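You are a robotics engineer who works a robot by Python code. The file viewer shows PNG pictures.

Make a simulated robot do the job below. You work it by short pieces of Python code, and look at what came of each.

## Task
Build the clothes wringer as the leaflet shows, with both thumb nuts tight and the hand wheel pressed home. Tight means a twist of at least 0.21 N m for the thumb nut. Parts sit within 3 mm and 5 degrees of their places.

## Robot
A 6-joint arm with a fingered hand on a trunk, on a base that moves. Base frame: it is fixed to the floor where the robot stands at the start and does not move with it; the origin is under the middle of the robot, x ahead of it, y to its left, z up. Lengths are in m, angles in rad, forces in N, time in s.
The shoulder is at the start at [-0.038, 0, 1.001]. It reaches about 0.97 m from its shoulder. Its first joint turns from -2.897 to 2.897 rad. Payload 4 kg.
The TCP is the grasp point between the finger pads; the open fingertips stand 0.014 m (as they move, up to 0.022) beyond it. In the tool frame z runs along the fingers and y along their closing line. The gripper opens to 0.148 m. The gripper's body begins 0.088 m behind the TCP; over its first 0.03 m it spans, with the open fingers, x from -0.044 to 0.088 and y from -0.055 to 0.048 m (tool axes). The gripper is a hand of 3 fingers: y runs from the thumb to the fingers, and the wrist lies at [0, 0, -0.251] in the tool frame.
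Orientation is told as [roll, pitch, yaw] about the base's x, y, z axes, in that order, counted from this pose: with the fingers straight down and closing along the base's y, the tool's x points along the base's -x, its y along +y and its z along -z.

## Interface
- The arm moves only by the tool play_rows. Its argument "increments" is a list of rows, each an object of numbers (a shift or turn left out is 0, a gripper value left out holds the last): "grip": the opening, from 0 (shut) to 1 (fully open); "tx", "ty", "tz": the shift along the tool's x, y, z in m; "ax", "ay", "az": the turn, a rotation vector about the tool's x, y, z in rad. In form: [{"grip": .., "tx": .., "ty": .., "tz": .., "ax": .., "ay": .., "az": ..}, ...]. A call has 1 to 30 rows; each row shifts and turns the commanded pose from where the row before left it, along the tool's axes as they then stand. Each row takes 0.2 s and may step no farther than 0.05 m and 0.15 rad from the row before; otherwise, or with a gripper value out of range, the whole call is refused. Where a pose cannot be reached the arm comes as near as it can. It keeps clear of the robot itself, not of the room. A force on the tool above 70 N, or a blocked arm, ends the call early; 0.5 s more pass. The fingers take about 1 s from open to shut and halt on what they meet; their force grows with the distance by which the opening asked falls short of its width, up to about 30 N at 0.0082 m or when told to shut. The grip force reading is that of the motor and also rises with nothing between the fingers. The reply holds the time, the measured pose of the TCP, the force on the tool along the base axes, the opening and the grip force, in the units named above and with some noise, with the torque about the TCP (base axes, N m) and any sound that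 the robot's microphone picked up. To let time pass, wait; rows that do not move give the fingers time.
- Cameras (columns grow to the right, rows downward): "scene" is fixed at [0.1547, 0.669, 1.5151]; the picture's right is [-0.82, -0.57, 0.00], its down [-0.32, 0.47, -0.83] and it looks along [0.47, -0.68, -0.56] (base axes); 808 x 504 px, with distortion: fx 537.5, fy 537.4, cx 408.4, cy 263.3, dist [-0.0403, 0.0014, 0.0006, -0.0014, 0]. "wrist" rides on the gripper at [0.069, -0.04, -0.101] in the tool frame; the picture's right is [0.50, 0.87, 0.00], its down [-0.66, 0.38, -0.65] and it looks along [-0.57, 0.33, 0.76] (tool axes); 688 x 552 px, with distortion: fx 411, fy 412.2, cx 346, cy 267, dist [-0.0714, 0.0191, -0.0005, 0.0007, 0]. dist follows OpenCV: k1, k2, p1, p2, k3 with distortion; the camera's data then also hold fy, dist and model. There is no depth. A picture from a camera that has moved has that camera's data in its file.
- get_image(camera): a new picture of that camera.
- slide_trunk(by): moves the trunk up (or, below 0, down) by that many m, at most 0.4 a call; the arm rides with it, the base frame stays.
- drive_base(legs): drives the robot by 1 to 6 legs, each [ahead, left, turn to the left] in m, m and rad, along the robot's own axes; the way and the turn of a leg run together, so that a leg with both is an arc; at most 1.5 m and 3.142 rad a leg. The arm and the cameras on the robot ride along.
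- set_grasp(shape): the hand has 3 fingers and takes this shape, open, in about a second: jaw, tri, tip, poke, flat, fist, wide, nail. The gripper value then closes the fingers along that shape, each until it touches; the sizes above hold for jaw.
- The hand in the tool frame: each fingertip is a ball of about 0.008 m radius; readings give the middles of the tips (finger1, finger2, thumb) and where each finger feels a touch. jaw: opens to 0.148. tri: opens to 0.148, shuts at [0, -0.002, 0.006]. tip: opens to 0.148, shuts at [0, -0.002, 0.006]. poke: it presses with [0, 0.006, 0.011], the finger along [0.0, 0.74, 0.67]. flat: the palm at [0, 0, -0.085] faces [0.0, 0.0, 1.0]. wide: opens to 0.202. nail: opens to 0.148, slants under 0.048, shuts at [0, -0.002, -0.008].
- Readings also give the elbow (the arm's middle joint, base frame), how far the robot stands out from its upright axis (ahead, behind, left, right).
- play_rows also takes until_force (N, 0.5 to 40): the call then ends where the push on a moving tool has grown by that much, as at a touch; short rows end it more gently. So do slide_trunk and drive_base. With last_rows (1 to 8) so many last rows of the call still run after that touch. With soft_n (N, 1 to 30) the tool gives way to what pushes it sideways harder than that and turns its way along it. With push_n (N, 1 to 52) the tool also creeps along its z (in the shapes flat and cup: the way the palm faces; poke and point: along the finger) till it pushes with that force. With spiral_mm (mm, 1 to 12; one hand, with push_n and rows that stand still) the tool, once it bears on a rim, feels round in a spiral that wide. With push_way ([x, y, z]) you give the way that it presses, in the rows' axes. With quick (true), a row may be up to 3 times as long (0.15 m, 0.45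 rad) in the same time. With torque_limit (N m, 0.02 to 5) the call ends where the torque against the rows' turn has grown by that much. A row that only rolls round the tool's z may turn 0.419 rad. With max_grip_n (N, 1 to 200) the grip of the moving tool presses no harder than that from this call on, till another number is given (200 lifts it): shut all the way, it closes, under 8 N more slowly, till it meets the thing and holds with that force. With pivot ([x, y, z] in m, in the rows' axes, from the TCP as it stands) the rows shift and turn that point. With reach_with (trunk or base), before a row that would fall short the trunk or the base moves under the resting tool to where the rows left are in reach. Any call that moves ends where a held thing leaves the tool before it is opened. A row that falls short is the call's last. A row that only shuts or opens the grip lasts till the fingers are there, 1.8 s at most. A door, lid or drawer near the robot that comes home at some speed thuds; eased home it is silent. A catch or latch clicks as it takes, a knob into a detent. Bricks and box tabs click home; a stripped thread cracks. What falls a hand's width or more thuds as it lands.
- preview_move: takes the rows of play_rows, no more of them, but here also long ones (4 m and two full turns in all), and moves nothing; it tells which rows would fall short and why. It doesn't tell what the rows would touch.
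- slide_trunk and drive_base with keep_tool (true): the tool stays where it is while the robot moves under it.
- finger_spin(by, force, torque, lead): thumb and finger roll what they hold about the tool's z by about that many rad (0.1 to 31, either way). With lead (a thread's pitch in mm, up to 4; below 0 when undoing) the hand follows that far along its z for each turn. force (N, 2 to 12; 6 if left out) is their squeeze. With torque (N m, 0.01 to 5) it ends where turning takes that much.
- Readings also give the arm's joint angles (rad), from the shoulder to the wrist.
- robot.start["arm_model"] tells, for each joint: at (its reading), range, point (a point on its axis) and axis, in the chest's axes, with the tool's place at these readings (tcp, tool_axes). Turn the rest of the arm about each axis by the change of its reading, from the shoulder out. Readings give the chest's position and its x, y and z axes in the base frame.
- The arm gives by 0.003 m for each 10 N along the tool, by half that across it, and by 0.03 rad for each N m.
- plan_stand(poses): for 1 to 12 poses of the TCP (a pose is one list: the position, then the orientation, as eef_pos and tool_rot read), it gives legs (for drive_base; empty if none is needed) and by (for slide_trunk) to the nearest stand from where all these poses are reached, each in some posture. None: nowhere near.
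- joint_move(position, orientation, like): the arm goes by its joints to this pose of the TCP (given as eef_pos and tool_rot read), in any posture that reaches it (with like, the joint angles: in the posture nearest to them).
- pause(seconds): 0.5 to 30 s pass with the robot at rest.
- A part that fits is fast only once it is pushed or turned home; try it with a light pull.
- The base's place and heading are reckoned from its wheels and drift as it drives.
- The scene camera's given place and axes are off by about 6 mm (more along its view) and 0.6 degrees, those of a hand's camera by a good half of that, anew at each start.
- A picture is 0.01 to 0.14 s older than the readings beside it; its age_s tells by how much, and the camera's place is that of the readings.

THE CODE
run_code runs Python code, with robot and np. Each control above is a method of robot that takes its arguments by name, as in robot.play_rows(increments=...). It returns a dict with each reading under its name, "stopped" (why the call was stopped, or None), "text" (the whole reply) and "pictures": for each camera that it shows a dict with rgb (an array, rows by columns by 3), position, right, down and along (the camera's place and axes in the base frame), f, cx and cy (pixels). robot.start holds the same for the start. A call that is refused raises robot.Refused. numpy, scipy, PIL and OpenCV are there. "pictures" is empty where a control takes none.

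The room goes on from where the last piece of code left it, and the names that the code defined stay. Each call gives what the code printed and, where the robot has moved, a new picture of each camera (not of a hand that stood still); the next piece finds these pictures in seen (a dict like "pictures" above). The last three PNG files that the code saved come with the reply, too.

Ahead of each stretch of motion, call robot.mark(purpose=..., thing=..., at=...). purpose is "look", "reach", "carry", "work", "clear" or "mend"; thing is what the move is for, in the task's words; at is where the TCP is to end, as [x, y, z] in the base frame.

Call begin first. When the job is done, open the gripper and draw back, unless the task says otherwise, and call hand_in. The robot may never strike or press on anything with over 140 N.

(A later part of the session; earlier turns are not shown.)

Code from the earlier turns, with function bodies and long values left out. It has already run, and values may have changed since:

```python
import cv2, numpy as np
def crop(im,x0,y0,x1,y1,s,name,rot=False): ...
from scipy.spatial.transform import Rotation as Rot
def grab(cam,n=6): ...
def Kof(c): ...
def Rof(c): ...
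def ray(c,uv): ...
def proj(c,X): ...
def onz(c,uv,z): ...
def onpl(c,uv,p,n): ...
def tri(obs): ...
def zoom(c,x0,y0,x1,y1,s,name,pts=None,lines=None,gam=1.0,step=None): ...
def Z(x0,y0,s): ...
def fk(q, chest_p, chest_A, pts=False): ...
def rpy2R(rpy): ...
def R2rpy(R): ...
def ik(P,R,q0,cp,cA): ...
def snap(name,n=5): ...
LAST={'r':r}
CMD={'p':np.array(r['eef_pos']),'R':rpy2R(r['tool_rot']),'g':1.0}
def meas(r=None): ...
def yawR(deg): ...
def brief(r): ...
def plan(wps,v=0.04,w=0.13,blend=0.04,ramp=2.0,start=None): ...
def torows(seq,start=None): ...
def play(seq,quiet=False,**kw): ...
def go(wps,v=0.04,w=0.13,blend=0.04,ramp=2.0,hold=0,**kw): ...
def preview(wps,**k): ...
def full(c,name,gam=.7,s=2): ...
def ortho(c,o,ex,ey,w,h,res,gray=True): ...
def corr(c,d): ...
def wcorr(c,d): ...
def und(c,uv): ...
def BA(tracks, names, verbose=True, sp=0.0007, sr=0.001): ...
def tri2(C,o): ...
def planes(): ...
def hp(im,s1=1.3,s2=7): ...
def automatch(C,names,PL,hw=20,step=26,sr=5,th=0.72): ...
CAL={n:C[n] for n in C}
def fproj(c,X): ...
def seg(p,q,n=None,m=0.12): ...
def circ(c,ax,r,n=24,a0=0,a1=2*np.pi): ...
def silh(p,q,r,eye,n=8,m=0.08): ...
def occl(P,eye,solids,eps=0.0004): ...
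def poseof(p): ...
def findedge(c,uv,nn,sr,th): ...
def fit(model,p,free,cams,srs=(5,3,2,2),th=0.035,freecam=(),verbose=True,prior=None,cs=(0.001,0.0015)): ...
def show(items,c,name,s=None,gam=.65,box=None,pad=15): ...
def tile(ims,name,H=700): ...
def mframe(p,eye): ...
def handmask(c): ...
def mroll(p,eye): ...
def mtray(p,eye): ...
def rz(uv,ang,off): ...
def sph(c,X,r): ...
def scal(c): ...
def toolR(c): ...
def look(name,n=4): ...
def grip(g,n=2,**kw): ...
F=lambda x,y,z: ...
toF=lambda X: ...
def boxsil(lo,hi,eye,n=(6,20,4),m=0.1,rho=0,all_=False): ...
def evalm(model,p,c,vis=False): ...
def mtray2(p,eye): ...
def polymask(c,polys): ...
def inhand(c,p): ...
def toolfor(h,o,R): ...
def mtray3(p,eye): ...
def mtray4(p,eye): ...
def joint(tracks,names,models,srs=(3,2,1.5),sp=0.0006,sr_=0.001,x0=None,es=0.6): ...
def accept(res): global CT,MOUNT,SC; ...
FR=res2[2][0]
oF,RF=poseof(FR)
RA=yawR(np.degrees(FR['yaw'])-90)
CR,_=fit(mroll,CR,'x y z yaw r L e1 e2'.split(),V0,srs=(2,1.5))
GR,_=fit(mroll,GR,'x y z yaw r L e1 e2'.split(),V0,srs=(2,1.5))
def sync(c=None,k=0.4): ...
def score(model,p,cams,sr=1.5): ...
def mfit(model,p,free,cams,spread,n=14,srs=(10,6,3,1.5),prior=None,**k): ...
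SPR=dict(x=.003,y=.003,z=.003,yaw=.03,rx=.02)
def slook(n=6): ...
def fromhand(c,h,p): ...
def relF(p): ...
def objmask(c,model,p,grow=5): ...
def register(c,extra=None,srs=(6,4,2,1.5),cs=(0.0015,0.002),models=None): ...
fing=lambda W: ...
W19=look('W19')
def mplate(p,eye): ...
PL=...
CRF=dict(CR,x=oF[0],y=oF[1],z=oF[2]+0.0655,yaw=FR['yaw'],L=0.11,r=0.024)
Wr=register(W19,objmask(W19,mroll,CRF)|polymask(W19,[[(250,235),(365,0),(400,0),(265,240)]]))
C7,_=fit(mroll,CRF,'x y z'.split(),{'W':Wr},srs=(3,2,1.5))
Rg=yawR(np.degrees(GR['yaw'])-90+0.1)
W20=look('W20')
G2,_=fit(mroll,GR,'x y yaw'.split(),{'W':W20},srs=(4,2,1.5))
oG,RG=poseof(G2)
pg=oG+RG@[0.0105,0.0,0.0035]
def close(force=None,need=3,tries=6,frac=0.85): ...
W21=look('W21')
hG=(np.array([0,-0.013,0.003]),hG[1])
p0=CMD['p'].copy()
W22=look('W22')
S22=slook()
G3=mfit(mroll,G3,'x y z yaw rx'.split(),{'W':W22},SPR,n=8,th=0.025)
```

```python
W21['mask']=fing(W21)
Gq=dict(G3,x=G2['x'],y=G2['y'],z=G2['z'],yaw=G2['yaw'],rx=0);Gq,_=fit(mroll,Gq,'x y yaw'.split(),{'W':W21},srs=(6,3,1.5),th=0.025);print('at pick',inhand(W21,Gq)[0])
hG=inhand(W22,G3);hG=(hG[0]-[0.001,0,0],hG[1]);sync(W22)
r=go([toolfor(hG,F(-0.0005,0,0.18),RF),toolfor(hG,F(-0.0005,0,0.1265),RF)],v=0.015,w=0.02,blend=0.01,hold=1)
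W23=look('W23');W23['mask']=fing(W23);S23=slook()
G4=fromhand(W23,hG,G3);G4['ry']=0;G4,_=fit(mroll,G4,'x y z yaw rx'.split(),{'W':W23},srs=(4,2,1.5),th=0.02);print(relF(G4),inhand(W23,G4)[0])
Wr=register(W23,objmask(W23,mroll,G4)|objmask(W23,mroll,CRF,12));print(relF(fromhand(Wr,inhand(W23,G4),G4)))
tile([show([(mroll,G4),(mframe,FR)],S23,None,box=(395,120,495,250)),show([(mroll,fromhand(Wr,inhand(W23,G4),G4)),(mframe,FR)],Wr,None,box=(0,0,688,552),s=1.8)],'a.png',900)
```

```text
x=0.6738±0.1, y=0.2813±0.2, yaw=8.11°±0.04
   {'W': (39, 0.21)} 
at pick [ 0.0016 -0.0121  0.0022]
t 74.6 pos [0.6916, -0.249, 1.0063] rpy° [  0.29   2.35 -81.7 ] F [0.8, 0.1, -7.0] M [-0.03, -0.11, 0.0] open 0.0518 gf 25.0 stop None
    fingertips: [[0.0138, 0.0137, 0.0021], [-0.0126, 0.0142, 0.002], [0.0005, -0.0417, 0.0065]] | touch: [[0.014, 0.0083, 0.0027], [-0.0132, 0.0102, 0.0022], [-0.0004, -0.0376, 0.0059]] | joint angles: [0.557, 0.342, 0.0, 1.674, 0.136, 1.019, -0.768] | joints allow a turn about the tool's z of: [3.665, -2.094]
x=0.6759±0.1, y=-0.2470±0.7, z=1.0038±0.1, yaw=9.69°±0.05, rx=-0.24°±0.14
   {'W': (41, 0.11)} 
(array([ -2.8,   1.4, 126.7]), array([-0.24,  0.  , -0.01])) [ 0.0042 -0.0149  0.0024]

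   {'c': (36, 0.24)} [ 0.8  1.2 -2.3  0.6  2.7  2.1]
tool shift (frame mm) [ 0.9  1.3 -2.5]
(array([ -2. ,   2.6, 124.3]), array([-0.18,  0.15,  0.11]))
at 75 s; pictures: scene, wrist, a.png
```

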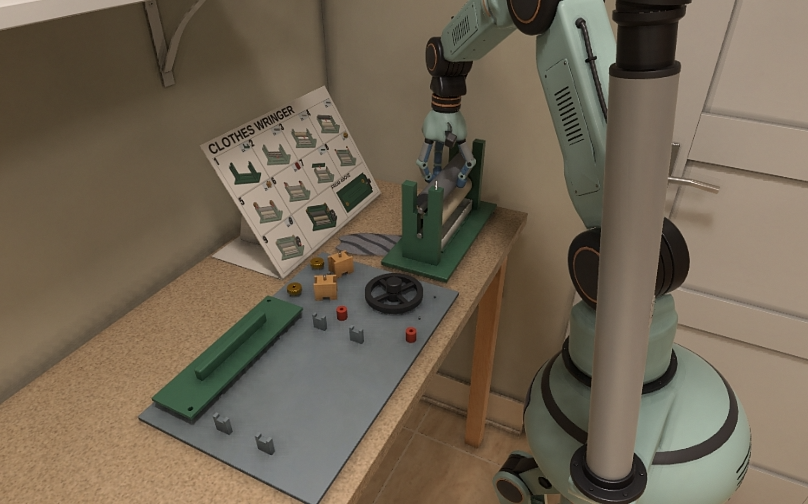

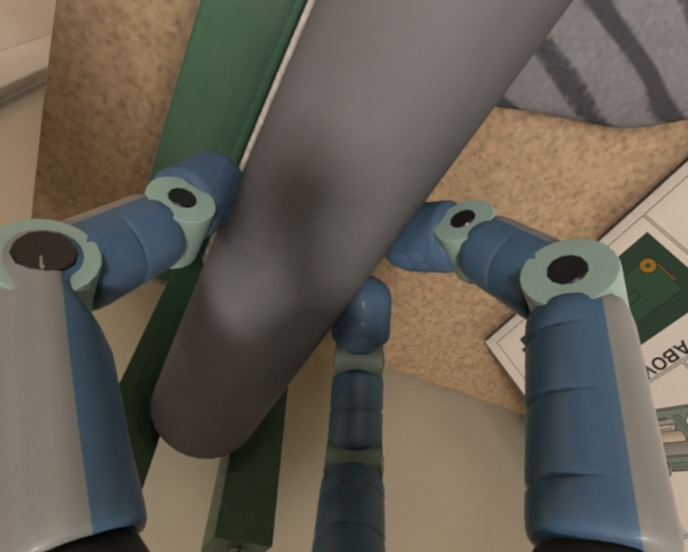

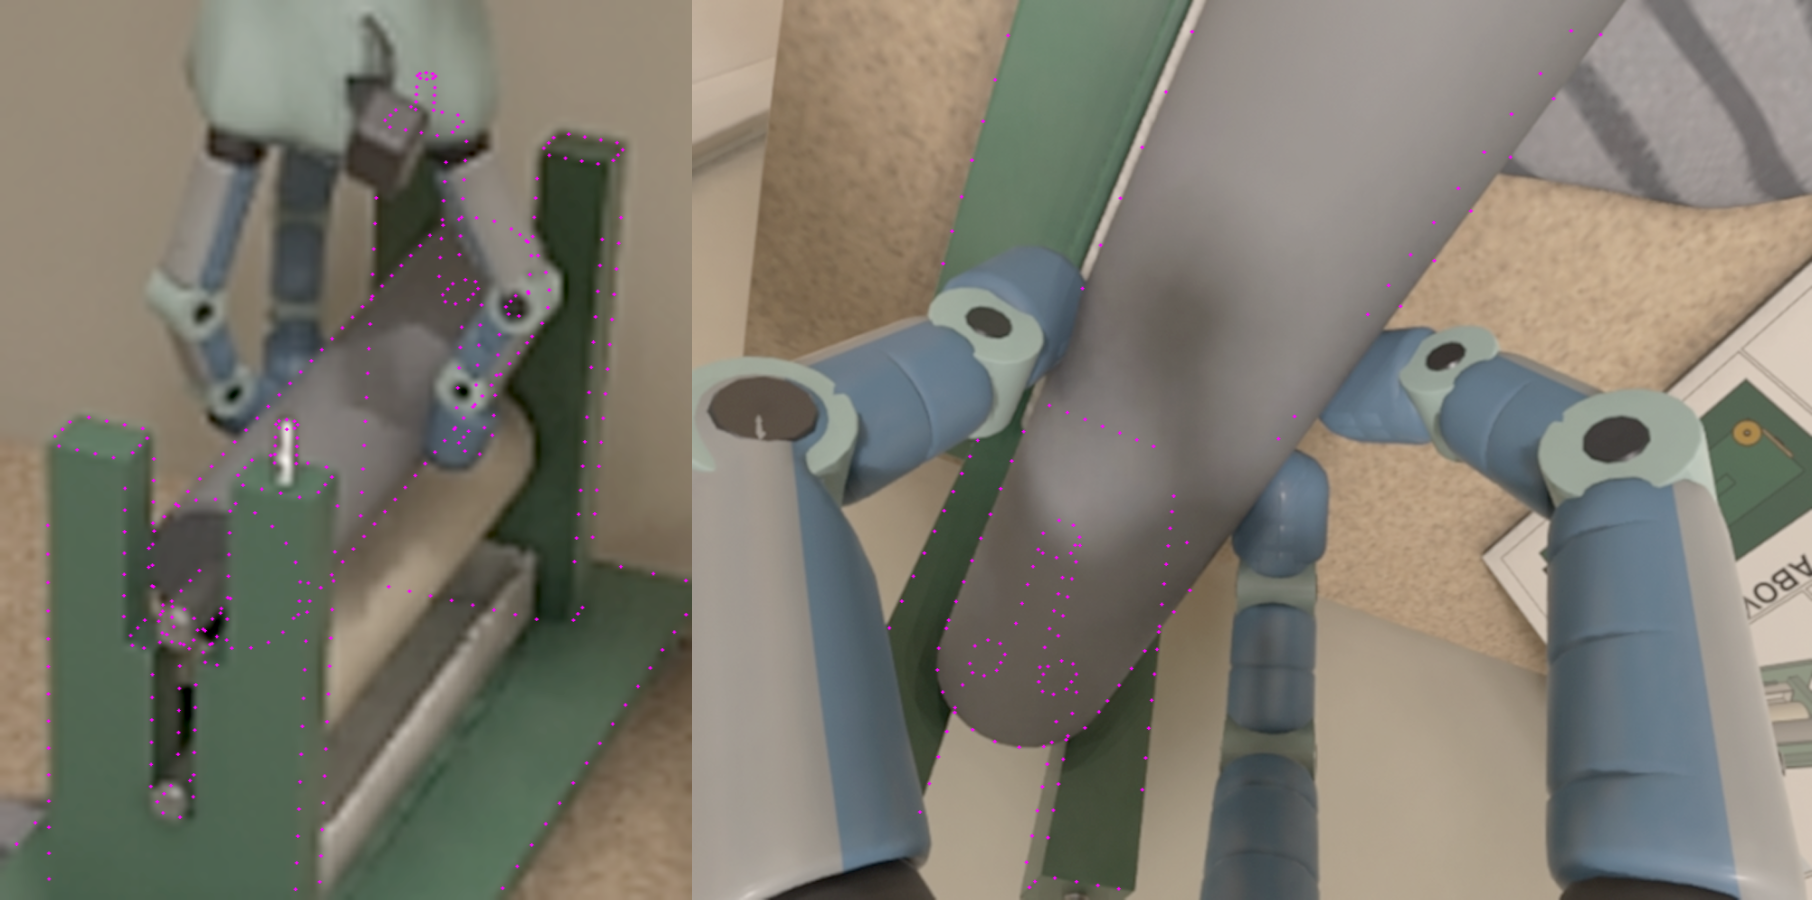

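```python
sync(W23,0);p0=CMD['p'].copy();p1=p0+RF@[0.0022,-0.0014,0]
r=go([(p1-[0,0,0.002],None,None),(p1-[0,0,0.017],None,None)],v=0.003,blend=0.001,ramp=0,until_force=6)
W24=look('W24');W24['mask']=fing(W24);S24=slook()
G5=fromhand(W24,inhand(W23,G4),G4);G5['ry']=0;G5,_=fit(mroll,G5,'x y z yaw rx'.split(),{'W':W24},srs=(4,2,1.5),th=0.02);print(relF(G5),inhand(W24,G5)[0])
Wr=register(W24,objmask(W24,mroll,G5)|objmask(W24,mroll,CRF,12));print(relF(fromhand(Wr,inhand(W24,G5),G5)))
tile([show([(mroll,G5),(mframe,FR)],S24,None,box=(395,120,495,250)),show([(mroll,fromhand(Wr,inhand(W24,G5),G5)),(mframe,FR)],Wr,None,box=(0,0,688,552),s=1.8)],'a.png',900)
```

```text
t 76.7 pos [0.6946, -0.25, 0.9945] rpy° [  0.29   2.23 -81.82] F [-0.5, -0.2, -4.7] M [0.01, -0.07, -0.02] open 0.053 gf 24.6 stop stopped in row 7: the force on the tool changed by as much as was asked; the commanded pose now lies on the row's line, as far along as the tool got
    fingertips: [[0.0136, 0.013, 0.0015], [-0.0131, 0.0131, 0.0031], [0.0004, -0.0436, 0.0055]] | touch: [[0.014, 0.0083, 0.0029], [-0.0129, 0.0094, 0.0017], [-0.0004, -0.0394, 0.0065]] | joint angles: [0.553, 0.363, 0.0, 1.676, 0.136, 0.997, -0.766] | joints allow a turn about the tool's z of: [3.665, -2.094] | stopped in row 7: the force on the tool changed by as much as was asked; the commanded pose now lies on the row's line, as far along as the tool got
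x=0.6785±0.1, y=-0.2475±0.6, z=0.9922±0.2, yaw=9.28°±0.06, rx=-0.61°±0.16
   {'W': (35, 0.17)} 
(array([ -0.4,   0.5, 115.1]), array([-0.61,  0.  , -0.42])) [ 0.0048 -0.0154  0.0021]

   {'c': (35, 0.25)} [ 1.2 -0.7  2.  -0.9  1.6  2.2]
tool shift (frame mm) [ 1.  -0.9  2. ]
(array([  0.6,  -0.5, 117.1]), array([-0.64,  0.1 , -0.29]))
at 77 s; pictures: scene, wrist, a.png
```

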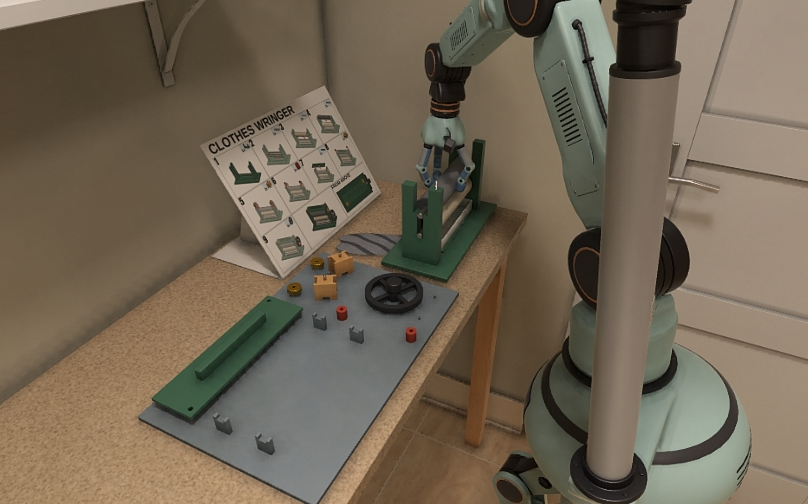

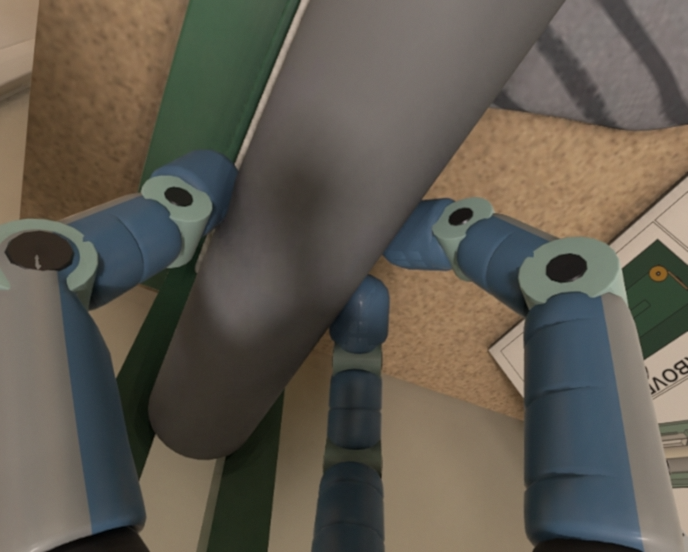

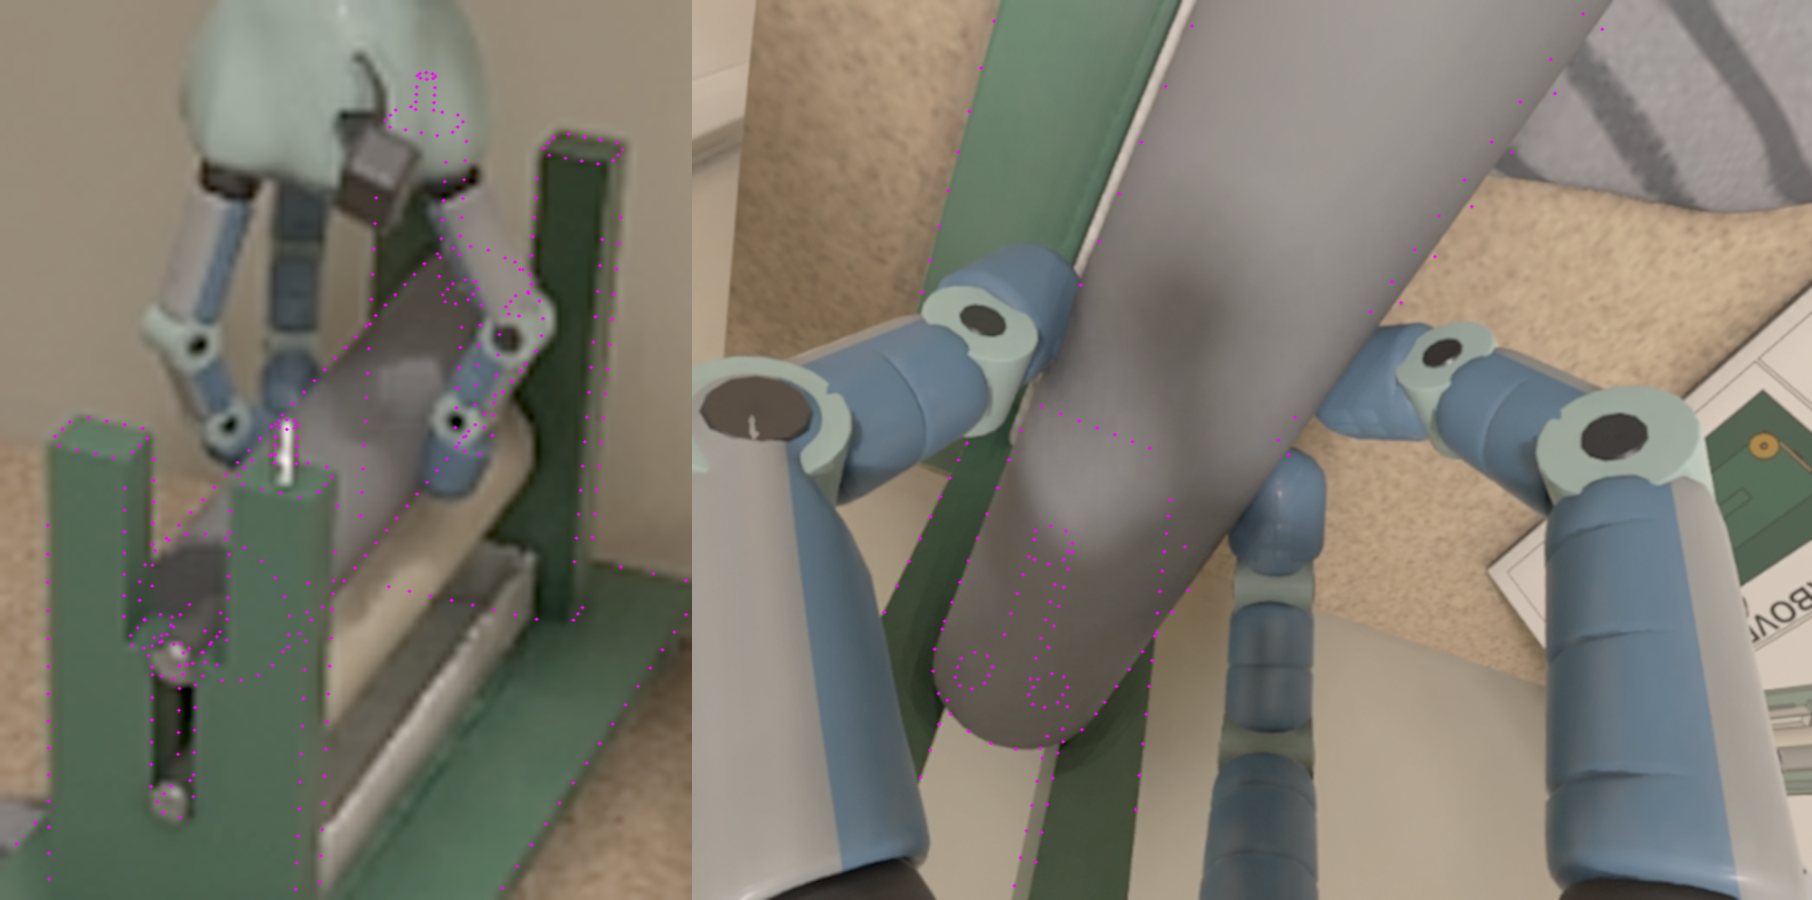

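```python
p0=CMD['p'].copy()
r=go([(p0+[0,0,-0.0016],None,None)],v=0.002,ramp=0,quiet=True)
robot.mark(purpose='clear',thing='upper (grey) roller',at=F(-0.02,0.03,0.215).tolist())
r=grip(0.55,2,quiet=True)
r=go([(p0+[0,0,0.05],None,None),(F(-0.02,0.03,0.22),RA,None)],v=0.035,blend=0.03)
W25=look('W25');W25['mask']=W19['mask']
GRF=dict(CRF,z=CRF['z']+0.048,e1=0.143,e2=0.143)
Wr=register(W25,objmask(W25,mroll,CRF)|objmask(W25,mroll,GRF)|polymask(W25,[[(250,235),(365,0),(400,0),(265,240)]]))
G6,_=fit(mroll,GRF,'x y z'.split(),{'W':Wr},srs=(3,2,1.5));print(relF(G6))
show([(mframe,FR),(mroll,G6)],Wr,'a.png',box=(0,0,688,552),s=1.8)
def ez(c,x0,y0,x1,y1,s,gam=.7): return (255*(cv2.resize(c['rgb'][y0:y1,x0:x1],None,fx=s,fy=s,interpolation=cv2.INTER_CUBIC)/255.)**gam).astype(np.uint8)
zoom(CAL['W3'],380,245,540,370,7,'b.png',gam=.8);zoom(CAL['W2'],470,50,620,200,6,'c.png',gam=.8)
```

```text
t 81.1 pos [0.6529, -0.2199, 1.0961] rpy° [ -0.17  -0.11 -80.27] F [0.0, -0.6, -0.1] M [0.0, -0.03, 0.0] open 0.0811 gf 0.0 stop None
    fingertips: [[0.0423, 0.0242, 0.0046], [-0.0415, 0.0253, 0.0058], [0.0005, -0.0485, 0.0059]] | joint angles: [0.543, 0.12, 0.0, 1.726, 0.084, 1.164, -0.742] | joints allow a turn about the tool's z of: [3.665, -2.269]

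   {'c': (121, 0.29)} [ 0.2 -0.7  0.   0.6 -1.   1.8]
tool shift (frame mm) [ 0.3 -0.6  0. ]
x=0.6788±0.1, y=-0.2483±0.1, z=0.9922±0.3
   {'W': (66, 0.35)} 
(array([ -0.2,  -0.3, 115.1]), array([0., 0., 0.]))
at 81 s; pictures: scene, wrist, a.png, b.png, c.png
```

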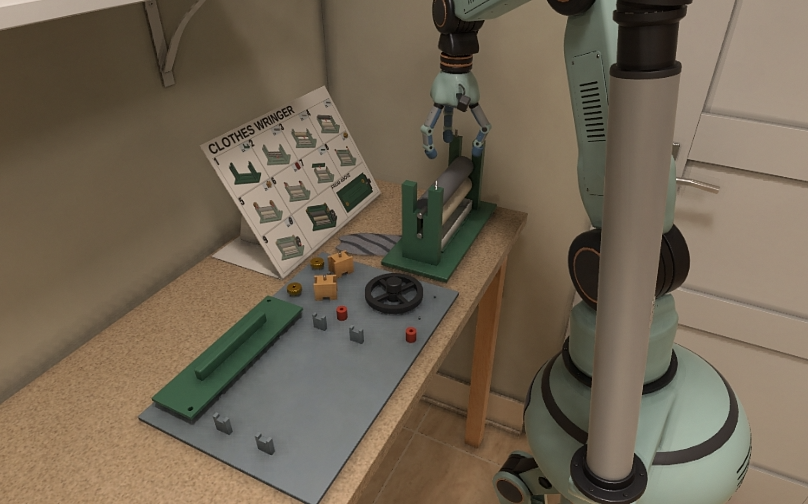

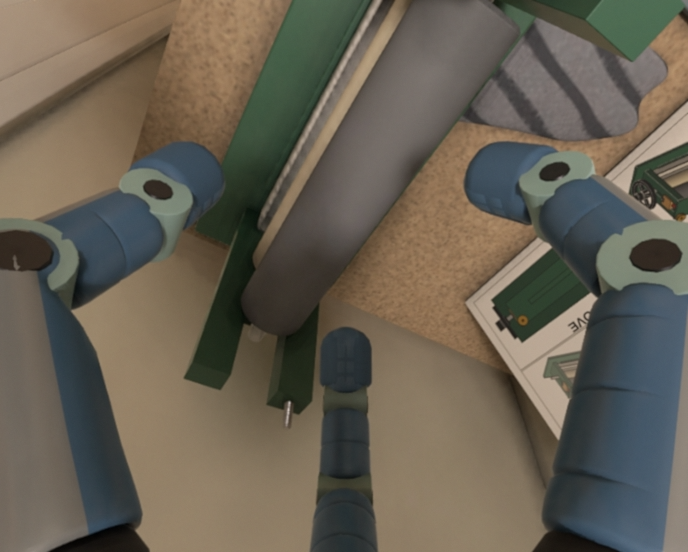

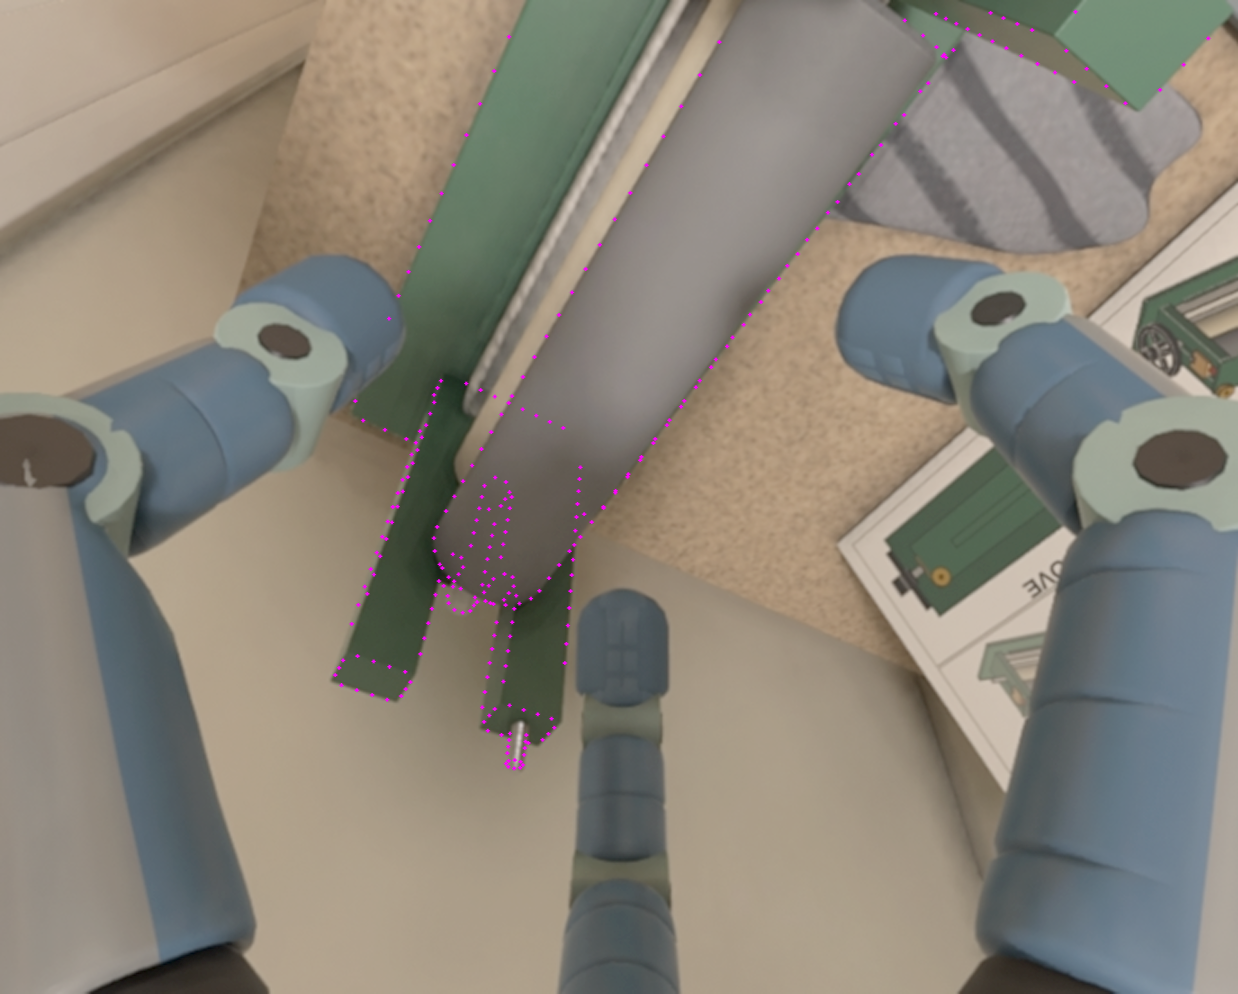

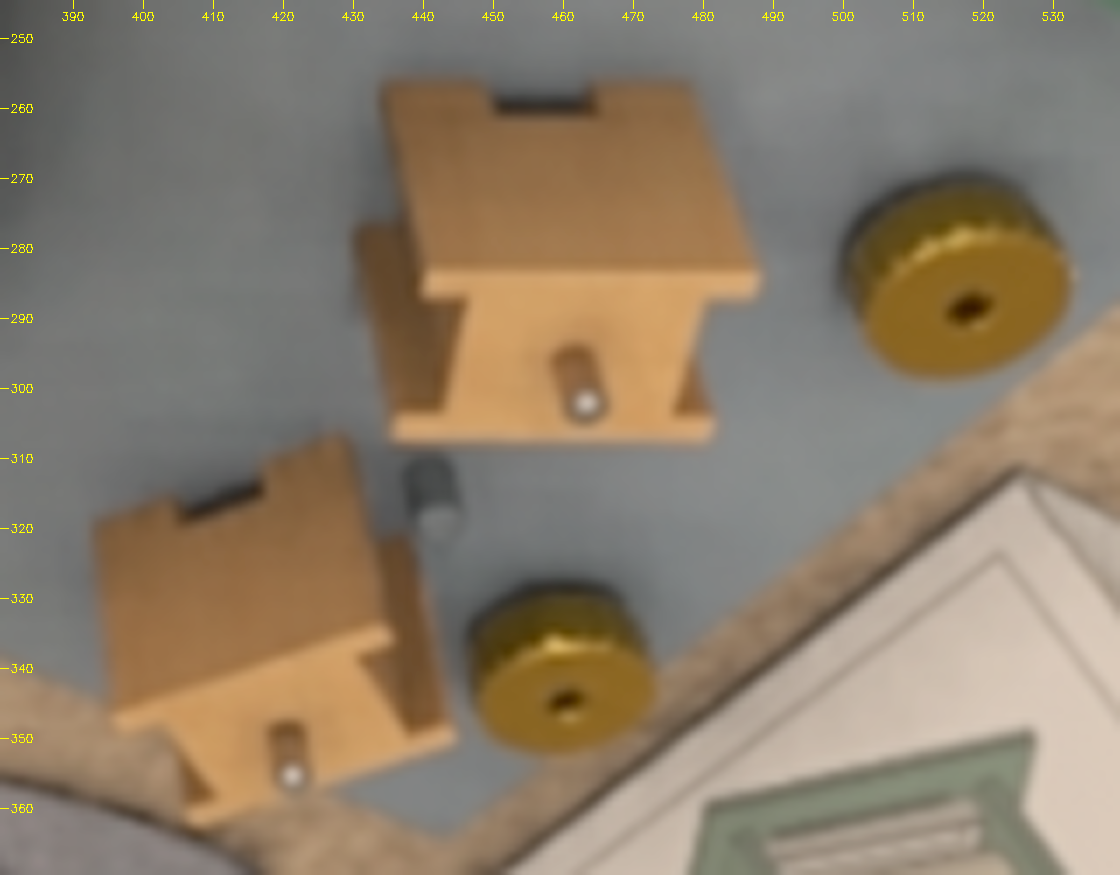

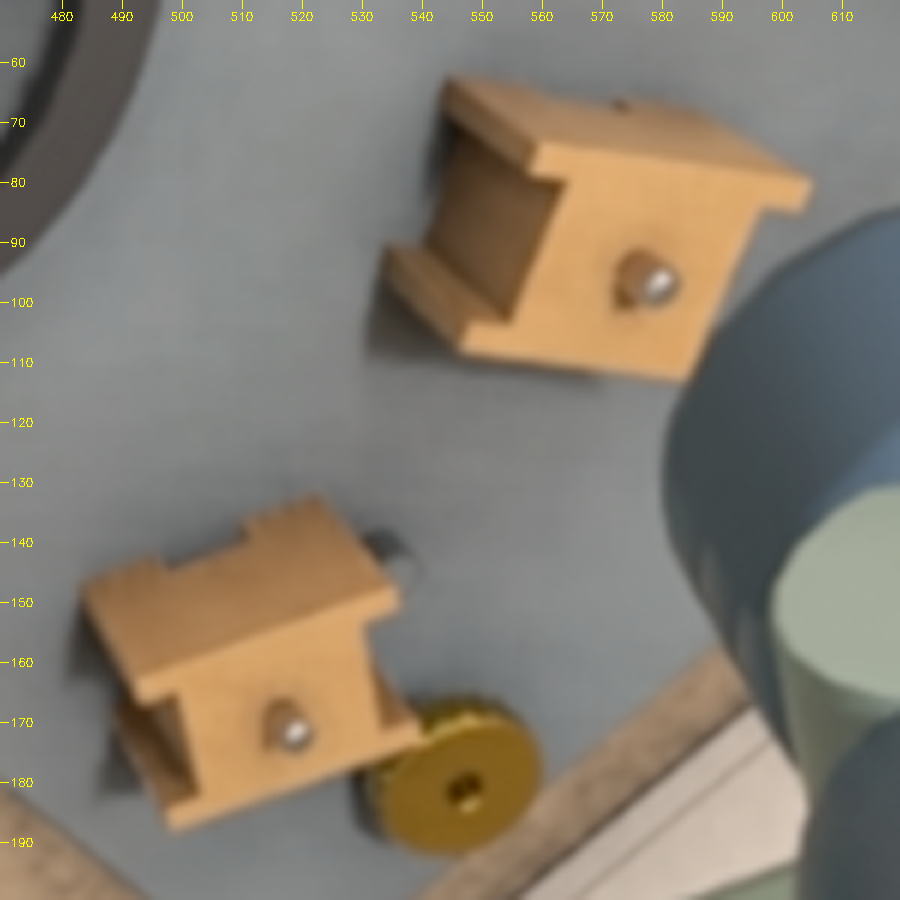

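```python
def mblock(p,eye):
    a,b,t,g,h,rp,hp_,nw,nh=[p[k] for k in 'a b t g h rp hp nw nh'.split()]
    pr=[(-a,-t),(a,-t),(a,-g),(b,-g),(b,g),(a,g),(a,t),(-a,t),(-a,g),(-b,g),(-b,-g),(-a,-g)];ns=[10,1,2,6,2,1,10,1,2,6,2,1];E=[]
    for i,(u,v) in enumerate(zip(pr,pr[1:]+pr[:1])):
        E.append(seg((*u,0),(*v,0),ns[i],.5 if ns[i]==1 else (.35 if ns[i]==2 else .15)))
        if abs(u[0])==a: E.append(seg((*u,0),(*u,-h),7,.15))
    for k in(1,-1):
        for j in(1,-1): E.append(seg((j*a,k*t,-h),(j*nw,k*t,-h),3,.25))
        E.append(seg((-nw,k*t,-h+nh),(nw,k*t,-h+nh),3,.25))
    E+=silh((0,0,0),(0,0,hp_),rp,eye,3,.25)+[circ((0,0,hp_),(0,0,1),rp,8)]
    return E,[('b',(-a,-t,-h),(a,-g,0)),('b',(-a,g,-h),(a,t,0)),('b',(-b,-t,-h),(b,t,0)),('c',(0,0,-.001),(0,0,hp_),rp)]
z3=Z(380,245,7);z2=Z(470,50,6)
def T_(o): return tri([(CAL[n],uv) for n,uv in o])[0]
A1=T_([('W3',z3(422,268)),('W2',z2(537,143))]);A2=T_([('W3',z3(762,270)),('W2',z2(813,180))]);A3=T_([('W3',z3(390,440)),('W2',z2(457,348))]);Ab=T_([('W3',z3(382,83)),('W2',z2(447,75))])
B1=T_([('W3',z3(112,712)),('W2',z2(134,683))]);B2=T_([('W3',z3(388,625)),('W2',z2(396,584))]);B3=T_([('W3',z3(187,825)),('W2',z2(173,832))])
print(A1,A2,A3,Ab,np.linalg.norm(A2-A1),np.linalg.norm(A3-A1));print(B1,B2,B3)
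def binit(P1,P2,P3):
    c=(P2+P3)/2;return dict(x=c[0],y=c[1],z=c[2],yaw=np.arctan2(*(P2-P1)[[1,0]]),a=0.021,b=0.015,t=0.015,g=0.011,h=0.038,rp=0.003,hp=0.01,nw=0.007,nh=0.006)
BA_=binit(A1,A2,A3);BB_=binit(B1,B2,B3)
VB={n:CAL[n] for n in('S0','W1','W2','W3','W20')}
BA_,_=fit(mblock,BA_,'x y z yaw a b t g h hp nh'.split(),VB,srs=(3,2,1.5,1.5),freecam=('W1','W20','S0'))
BB_,_=fit(mblock,BB_,'x y z yaw a b t g h hp nh'.split(),{n:CAL[n] for n in('S0','W1','W2','W3')},srs=(3,2,1.5,1.5),freecam=('W1','S0'))
tile([show([(mblock,BA_),(mblock,BB_)],CAL[n],None) for n in('W1','W2','W3')],'a.png',650)
```

```text
[0.72   0.0779 0.9076] [0.7531 0.1052 0.9076] [0.7387 0.055  0.9084] [0.7203 0.0785 0.8712] 0.04285283474567228 0.02961690816863271
[ 0.7525 -0.0107  0.9062] [0.7666 0.0294 0.9079] [ 0.7789 -0.0211  0.9082]
x=0.7460±0.1, y=0.0800±0.1, z=0.9081±0.2, yaw=39.34°±0.18, a=0.0210±0.1, b=0.0151±0.1, t=0.0151±0.1, g=0.0106±0.1, h=0.0379±0.3, hp=0.0092±0.2, nh=0.0077±0.3
   {'S0': (105, 0.14), 'W1': (93, 0.14), 'W2': (93, 0.13), 'W3': (100, 0.12), 'W20': (99, 0.24)} [-0.   0.   0.1 -0.   0.2 -0.2  0.7  1.4 -0.9  1.1  0.3  0.9  0.  -0.1  0.1 -0.2 -0.2 -0.2]
x=0.7731±0.2, y=0.0040±0.1, z=0.9076±0.2, yaw=68.91°±0.23, a=0.0209±0.1, b=0.0151±0.1, t=0.0152±0.1, g=0.0105±0.1, h=0.0376±0.3, hp=0.0093±0.3, nh=0.0077±0.5
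   {'S0': (102, 0.11), 'W1': (91, 0.13), 'W2': (104, 0.12), 'W3': (104, 0.16)} [ 0.   0.1 -0.   0.1  0.1 -0.   0.  -0.   0.1 -0.1 -0.1  0. ]
at 81 s; pictures: none, as the robot has not moved
```

```python
BD=dict(a=0.021,b=0.015,t=0.015,g=0.0105,h=0.038,hp=0.0093,nh=0.0077)
BA_.update(BD);BB_.update(BD)
def blockgrasp(B):
    Rg=yawR(np.degrees(B['yaw'])-180);o=poseof(B)[0];return o+Rg@[0,0.014,0.0025],Rg
pg,Rg=blockgrasp(BB_);print(pg);sync(W25)
robot.mark(purpose='reach',thing='first bearing block',at=pg.tolist())
seq=plan([(F(0.05,0.17,0.235),yawR(-95),None),(pg+[0,0,0.11],Rg,None),(pg+[0,0,0.045],Rg,None)],v=0.04,blend=0.05)
seq=[(p,R,0.48) for p,R,g in seq];r=play(seq)
W26=look('W26');W26['mask']=handmask(W26)
B1,_=fit(mblock,BB_,'x y z yaw'.split(),{'W':W26},srs=(6,4,2,1.5))
show([(mblock,B1)],W26,'a.png',box=(0,0,688,552),s=1.8);
```

```text
[ 0.7861 -0.0011  0.9051]
t 83.9 pos [0.7848, -0.0008, 0.9505] rpy° [  -0.11   -0.29 -110.75] F [-0.6, -0.8, -1.3] M [0.01, 0.0, -0.03] open 0.07 gf 0.0 stop None
    fingertips: [[0.0376, 0.0217, 0.0054], [-0.0366, 0.0213, 0.0052], [0.0002, -0.0434, 0.0058]] | joint angles: [0.0, 0.452, 0.0, 1.627, -0.005, 0.913, 0.367] | joints allow a turn about the tool's z of: [2.618, -3.316]
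x=0.7711±0.0, y=0.0041±0.1, z=0.9083±0.3, yaw=69.48°±0.16
   {'W': (100, 0.21)}
at 84 s; pictures: scene, wrist, a.png
```

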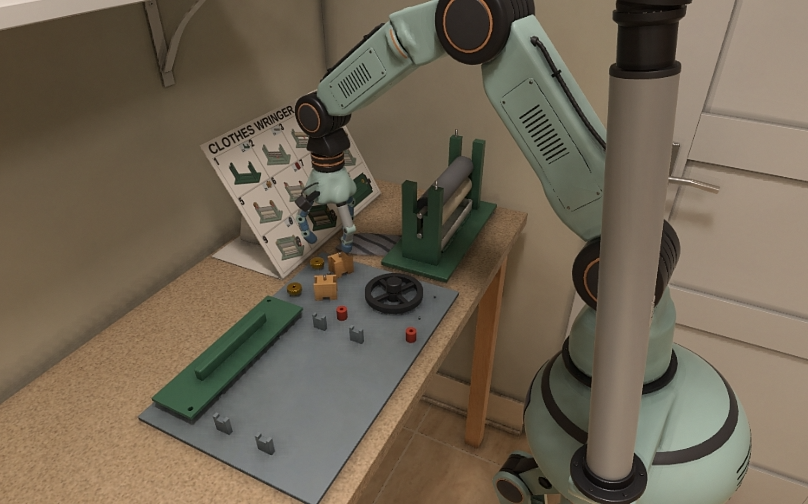

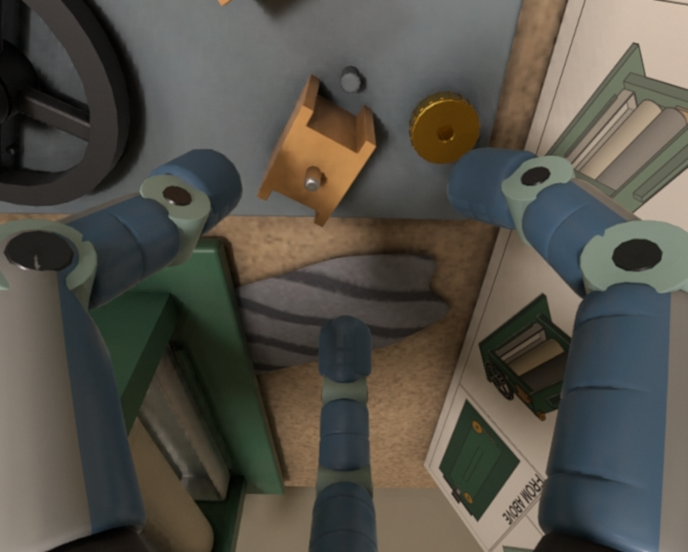

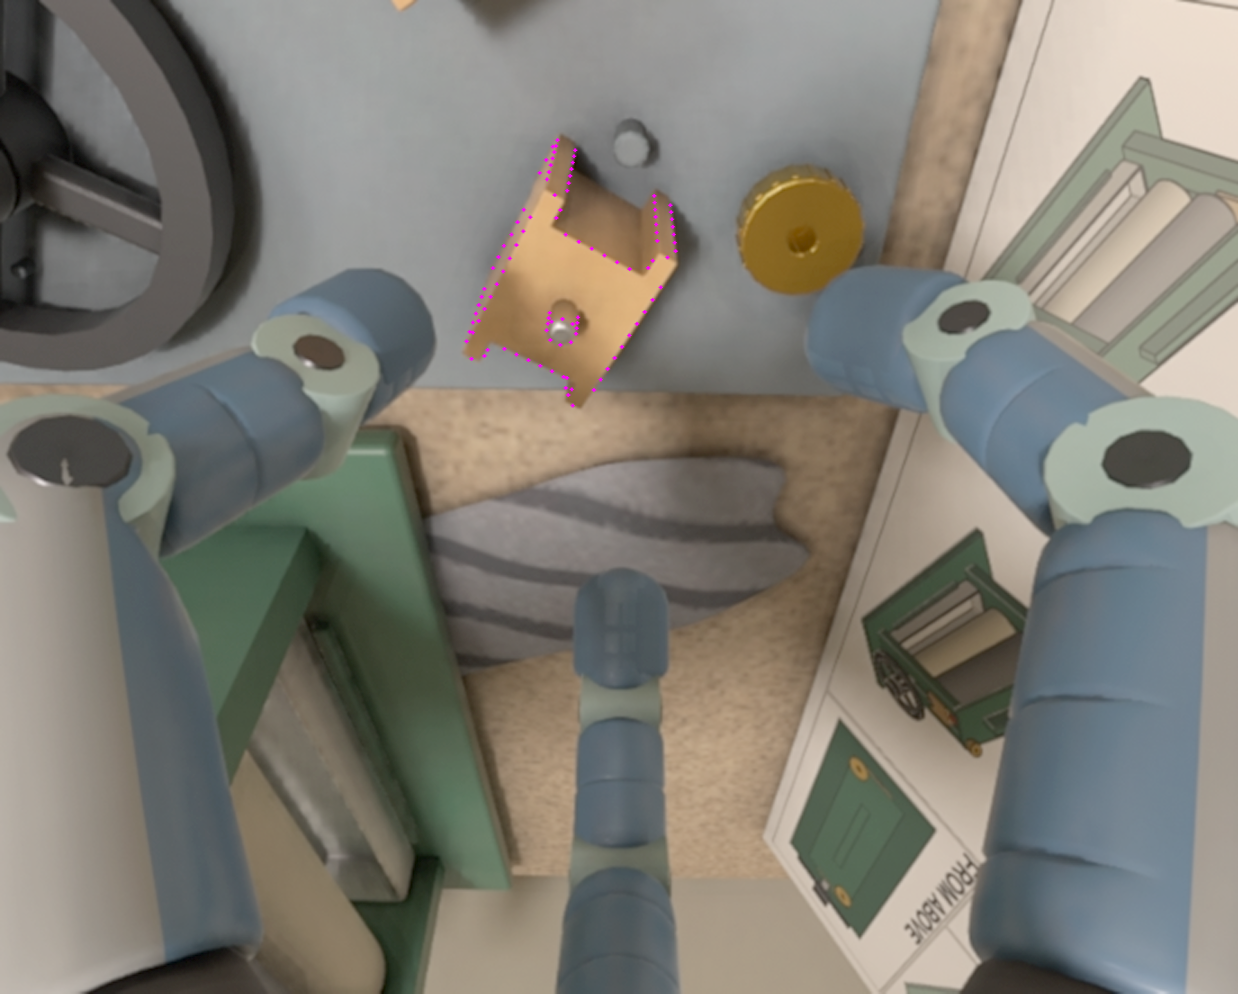

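```python
B1['z']=0.908;pg,Rg=blockgrasp(B1);sync(W26)
r=go([(pg+[0,0,0.025],Rg,None),(pg,Rg,None)],v=0.015,blend=0.01)
r=close(12)
W27=look('W27');W27['mask']=handmask(W27)
B2=mfit(mblock,B1,'x y z yaw rx ry'.split(),{'W':W27},dict(x=.002,y=.002,yaw=.04),n=6);print(inhand(W27,B2)[0])
show([(mblock,B2)],W27,'a.png',box=(150,100,550,400),s=3);
```

```text
t 85.4 pos [0.7866, -0.0019, 0.9061] rpy° [   0.23    0.06 -110.75] F [-0.1, -0.7, 0.8] M [-0.02, 0.03, -0.04] open 0.07 gf 0.0 stop None
    fingertips: [[0.0376, 0.0217, 0.0054], [-0.0366, 0.0213, 0.0052], [0.0002, -0.0434, 0.0058]] | joint angles: [0.003, 0.515, 0.0, 1.662, 0.002, 0.806, 0.358] | joints allow a turn about the tool's z of: [2.618, -3.316]
t 91.0 pos [0.7853, -0.0007, 0.9056] rpy° [   0.23    0.06 -110.75] F [-0.6, 0.6, -0.3] M [0.01, -0.02, 0.0] open 0.0345 gf 8.4 stop None
    mean force: [0.23, 0.17, -0.17] | fingertips: [[0.0157, 0.0096, 0.0031], [-0.0206, 0.0127, 0.0053], [0.0004, -0.023, 0.0055]] | touch: [[0.0093, 0.0075, 0.002], [-0.0199, 0.0074, 0.0056], [-0.0018, -0.0179, 0.005]] | joint angles: [0.003, 0.517, 0.0, 1.663, 0.002, 0.805, 0.358]
Traceback (most recent call last):
  File "code64", line 6, in <module>
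    B2=mfit(mblock,B1,'x y z yaw rx ry'.split(),{'W':W27},dict(x=.002,y=.002,yaw=.04),n=6);print(inhand(W27,B2)[0])
  File "code49", line 19, in mfit
    print('score',round(best[0],1));return fit(model,best[1],free,cams,srs=(1.5,),prior=prior,**k)[0]
                        ~~~~^^^
TypeError: 'NoneType' object is not subscriptable
at 91 s; pictures: scene, wrist
```

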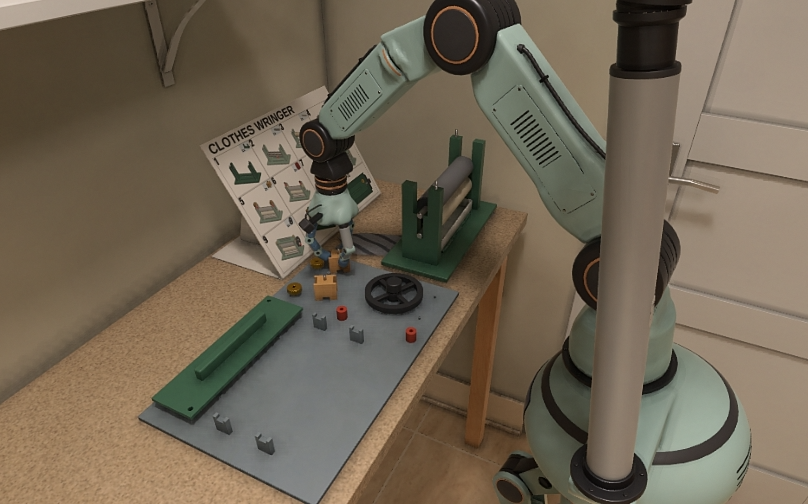

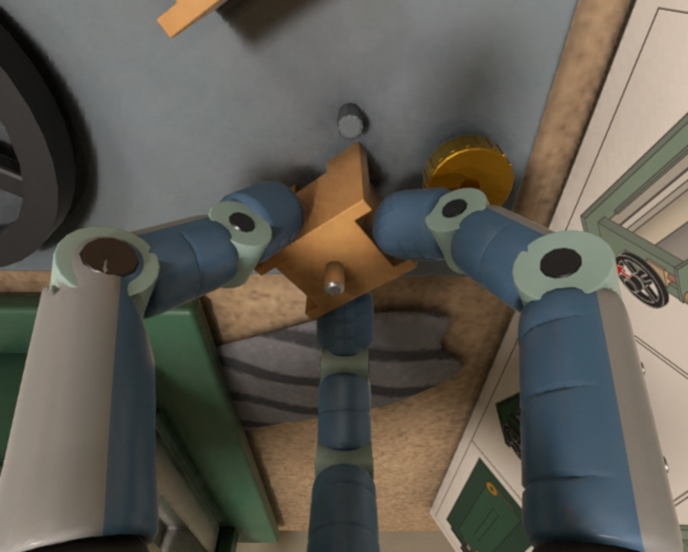

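```python
W27['mask']=polymask(W27,[[(0,230),(210,195),(245,180),(300,180),(305,225),(260,275),(150,320),(0,400)],[(372,205),(400,183),(490,185),(620,250),(620,330),(510,300),(420,265),(375,255)],[(315,320),(340,305),(375,292),(380,552),(310,552)]])
p,R=W27['tool'];o=p+R@[0.001,-0.002,-0.002]
B2=dict(B1,x=o[0],y=o[1],rx=0,ry=0)
best=[]
for dy in(-35,-25,25,35):
    q=mfit(mblock,dict(B2,yaw=B1['yaw']+np.radians(dy)),'x y z yaw rx ry'.split(),{'W':W27},dict(x=.002,y=.002,yaw=.04),n=5);best.append((score(mblock,q,{'W':W27}),q))
B2=max(best,key=lambda a:a[0])[1];print(inhand(W27,B2)[0],np.degrees(B2['yaw']))
show([(mblock,B2)],W27,'a.png',box=(200,100,500,350),s=4);
```

```text
score 21.7
x=0.7808±0.1, y=0.0014±0.3, z=0.9107±0.3, yaw=31.56°±0.38, rx=-0.73°±0.29, ry=4.13°±0.27
   {'W': (32, 0.39)} 
score 58.7
x=0.7820±0.0, y=-0.0030±0.2, z=0.9092±0.2, yaw=45.40°±0.24, rx=0.48°±0.16, ry=-0.05°±0.23
   {'W': (66, 0.2)} 
score 24.8
x=0.7824±0.1, y=-0.0054±0.3, z=0.9030±0.4, yaw=97.75°±0.29, rx=0.45°±0.28, ry=0.15°±0.42
   {'W': (38, 0.14)} 
score 24.8
x=0.7830±0.1, y=0.0008±0.2, z=0.9079±0.3, yaw=106.89°±0.22, rx=-1.35°±0.23, ry=5.51°±0.36
   {'W': (39, 0.24)} 
[-0.0029 -0.0023 -0.0037] 45.39653410492899
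at 91 s; pictures: a.png
```

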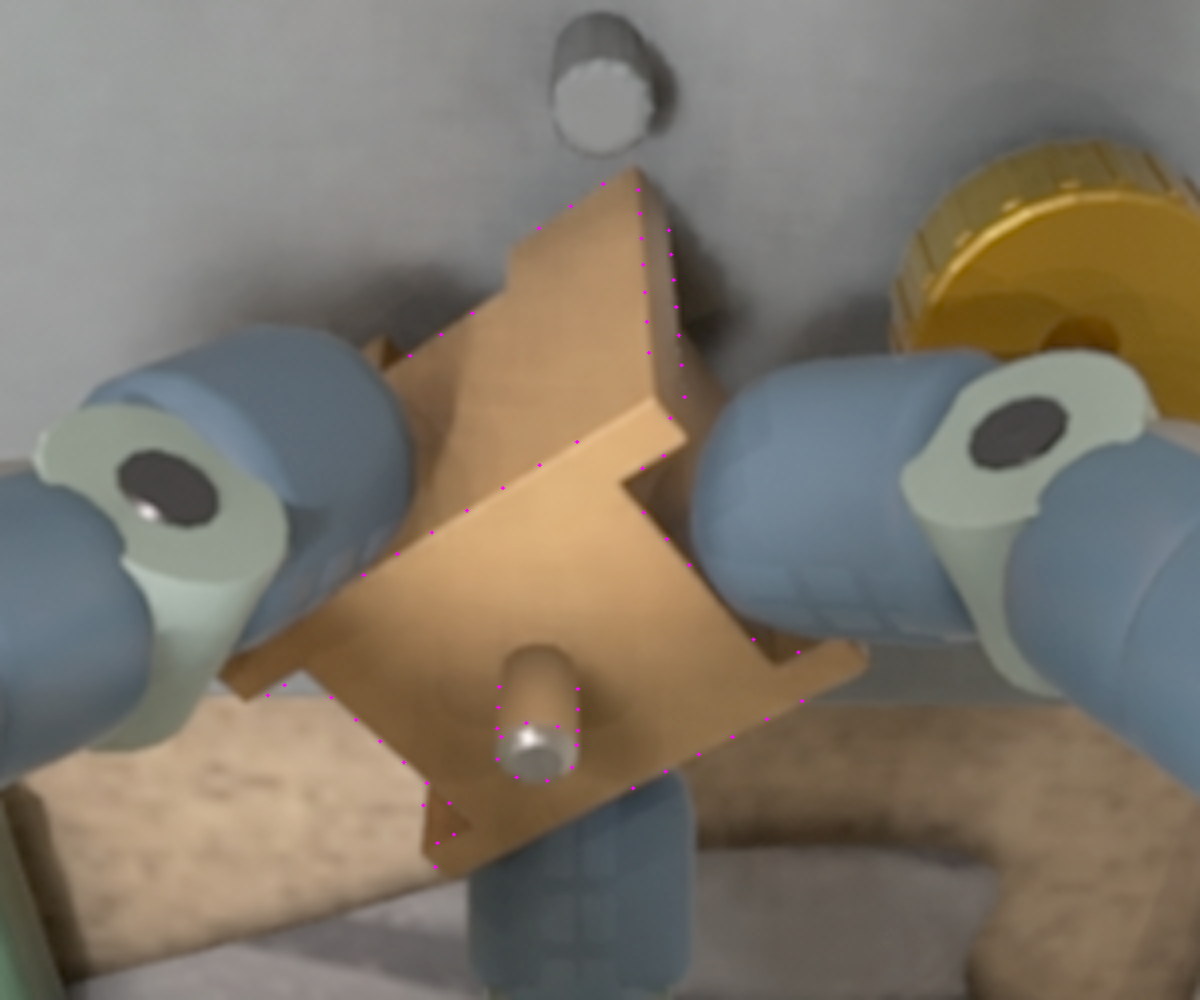

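```python
B2.update(rx=0,ry=0,z=0.908);B2,_=fit(mblock,B2,'x y yaw'.split(),{'W':W27},srs=(3,1.5))
def blockgrasp(B,dy=0.0075):
    Rg=yawR(np.degrees(B['yaw'])-180);o=poseof(B)[0];return o+Rg@[0,dy,0.0025],Rg
pg,Rg=blockgrasp(B2);sync(W27)
robot.mark(purpose='mend',thing='first bearing block',at=pg.tolist())
r=grip(0.42,1,quiet=True)
r=go([(pg,Rg,None)],v=0.01,w=0.12,hold=1)
W28=look('W28');W28['mask']=handmask(W28)
B3,_=fit(mblock,B2,'x y z yaw'.split(),{'W':W28},srs=(6,3,1.5));h=inhand(W28,B3);print(h[0],np.degrees(Rot.from_matrix(h[1]).as_euler('xyz')))
show([(mblock,B3)],W28,'a.png',box=(150,100,550,400),s=3);
```

```text
x=0.7821±0.1, y=-0.0039±0.1, yaw=45.31°±0.18
   {'W': (64, 0.28)} 
t 93.7 pos [0.7885, -0.0102, 0.9064] rpy° [   0.11    0.06 -134.7 ] F [0.3, 0.2, 0.5] M [-0.03, 0.0, 0.0] open 0.063 gf 0.1 stop None
    fingertips: [[0.0344, 0.0185, 0.0064], [-0.0339, 0.02, 0.0064], [-0.0002, -0.0388, 0.0054]] | joint angles: [0.021, 0.522, 0.0, 1.651, 0.005, 0.81, 0.759] | joints allow a turn about the tool's z of: [2.269, -3.665]
x=0.7819±0.1, y=-0.0031±0.1, z=0.9098±0.2, yaw=45.30°±0.13
   {'W': (101, 0.23)} 
[ 0.0003 -0.0095 -0.0037] [-179.9739   -0.2719   -0.1037]
at 94 s; pictures: scene, wrist, a.png
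```

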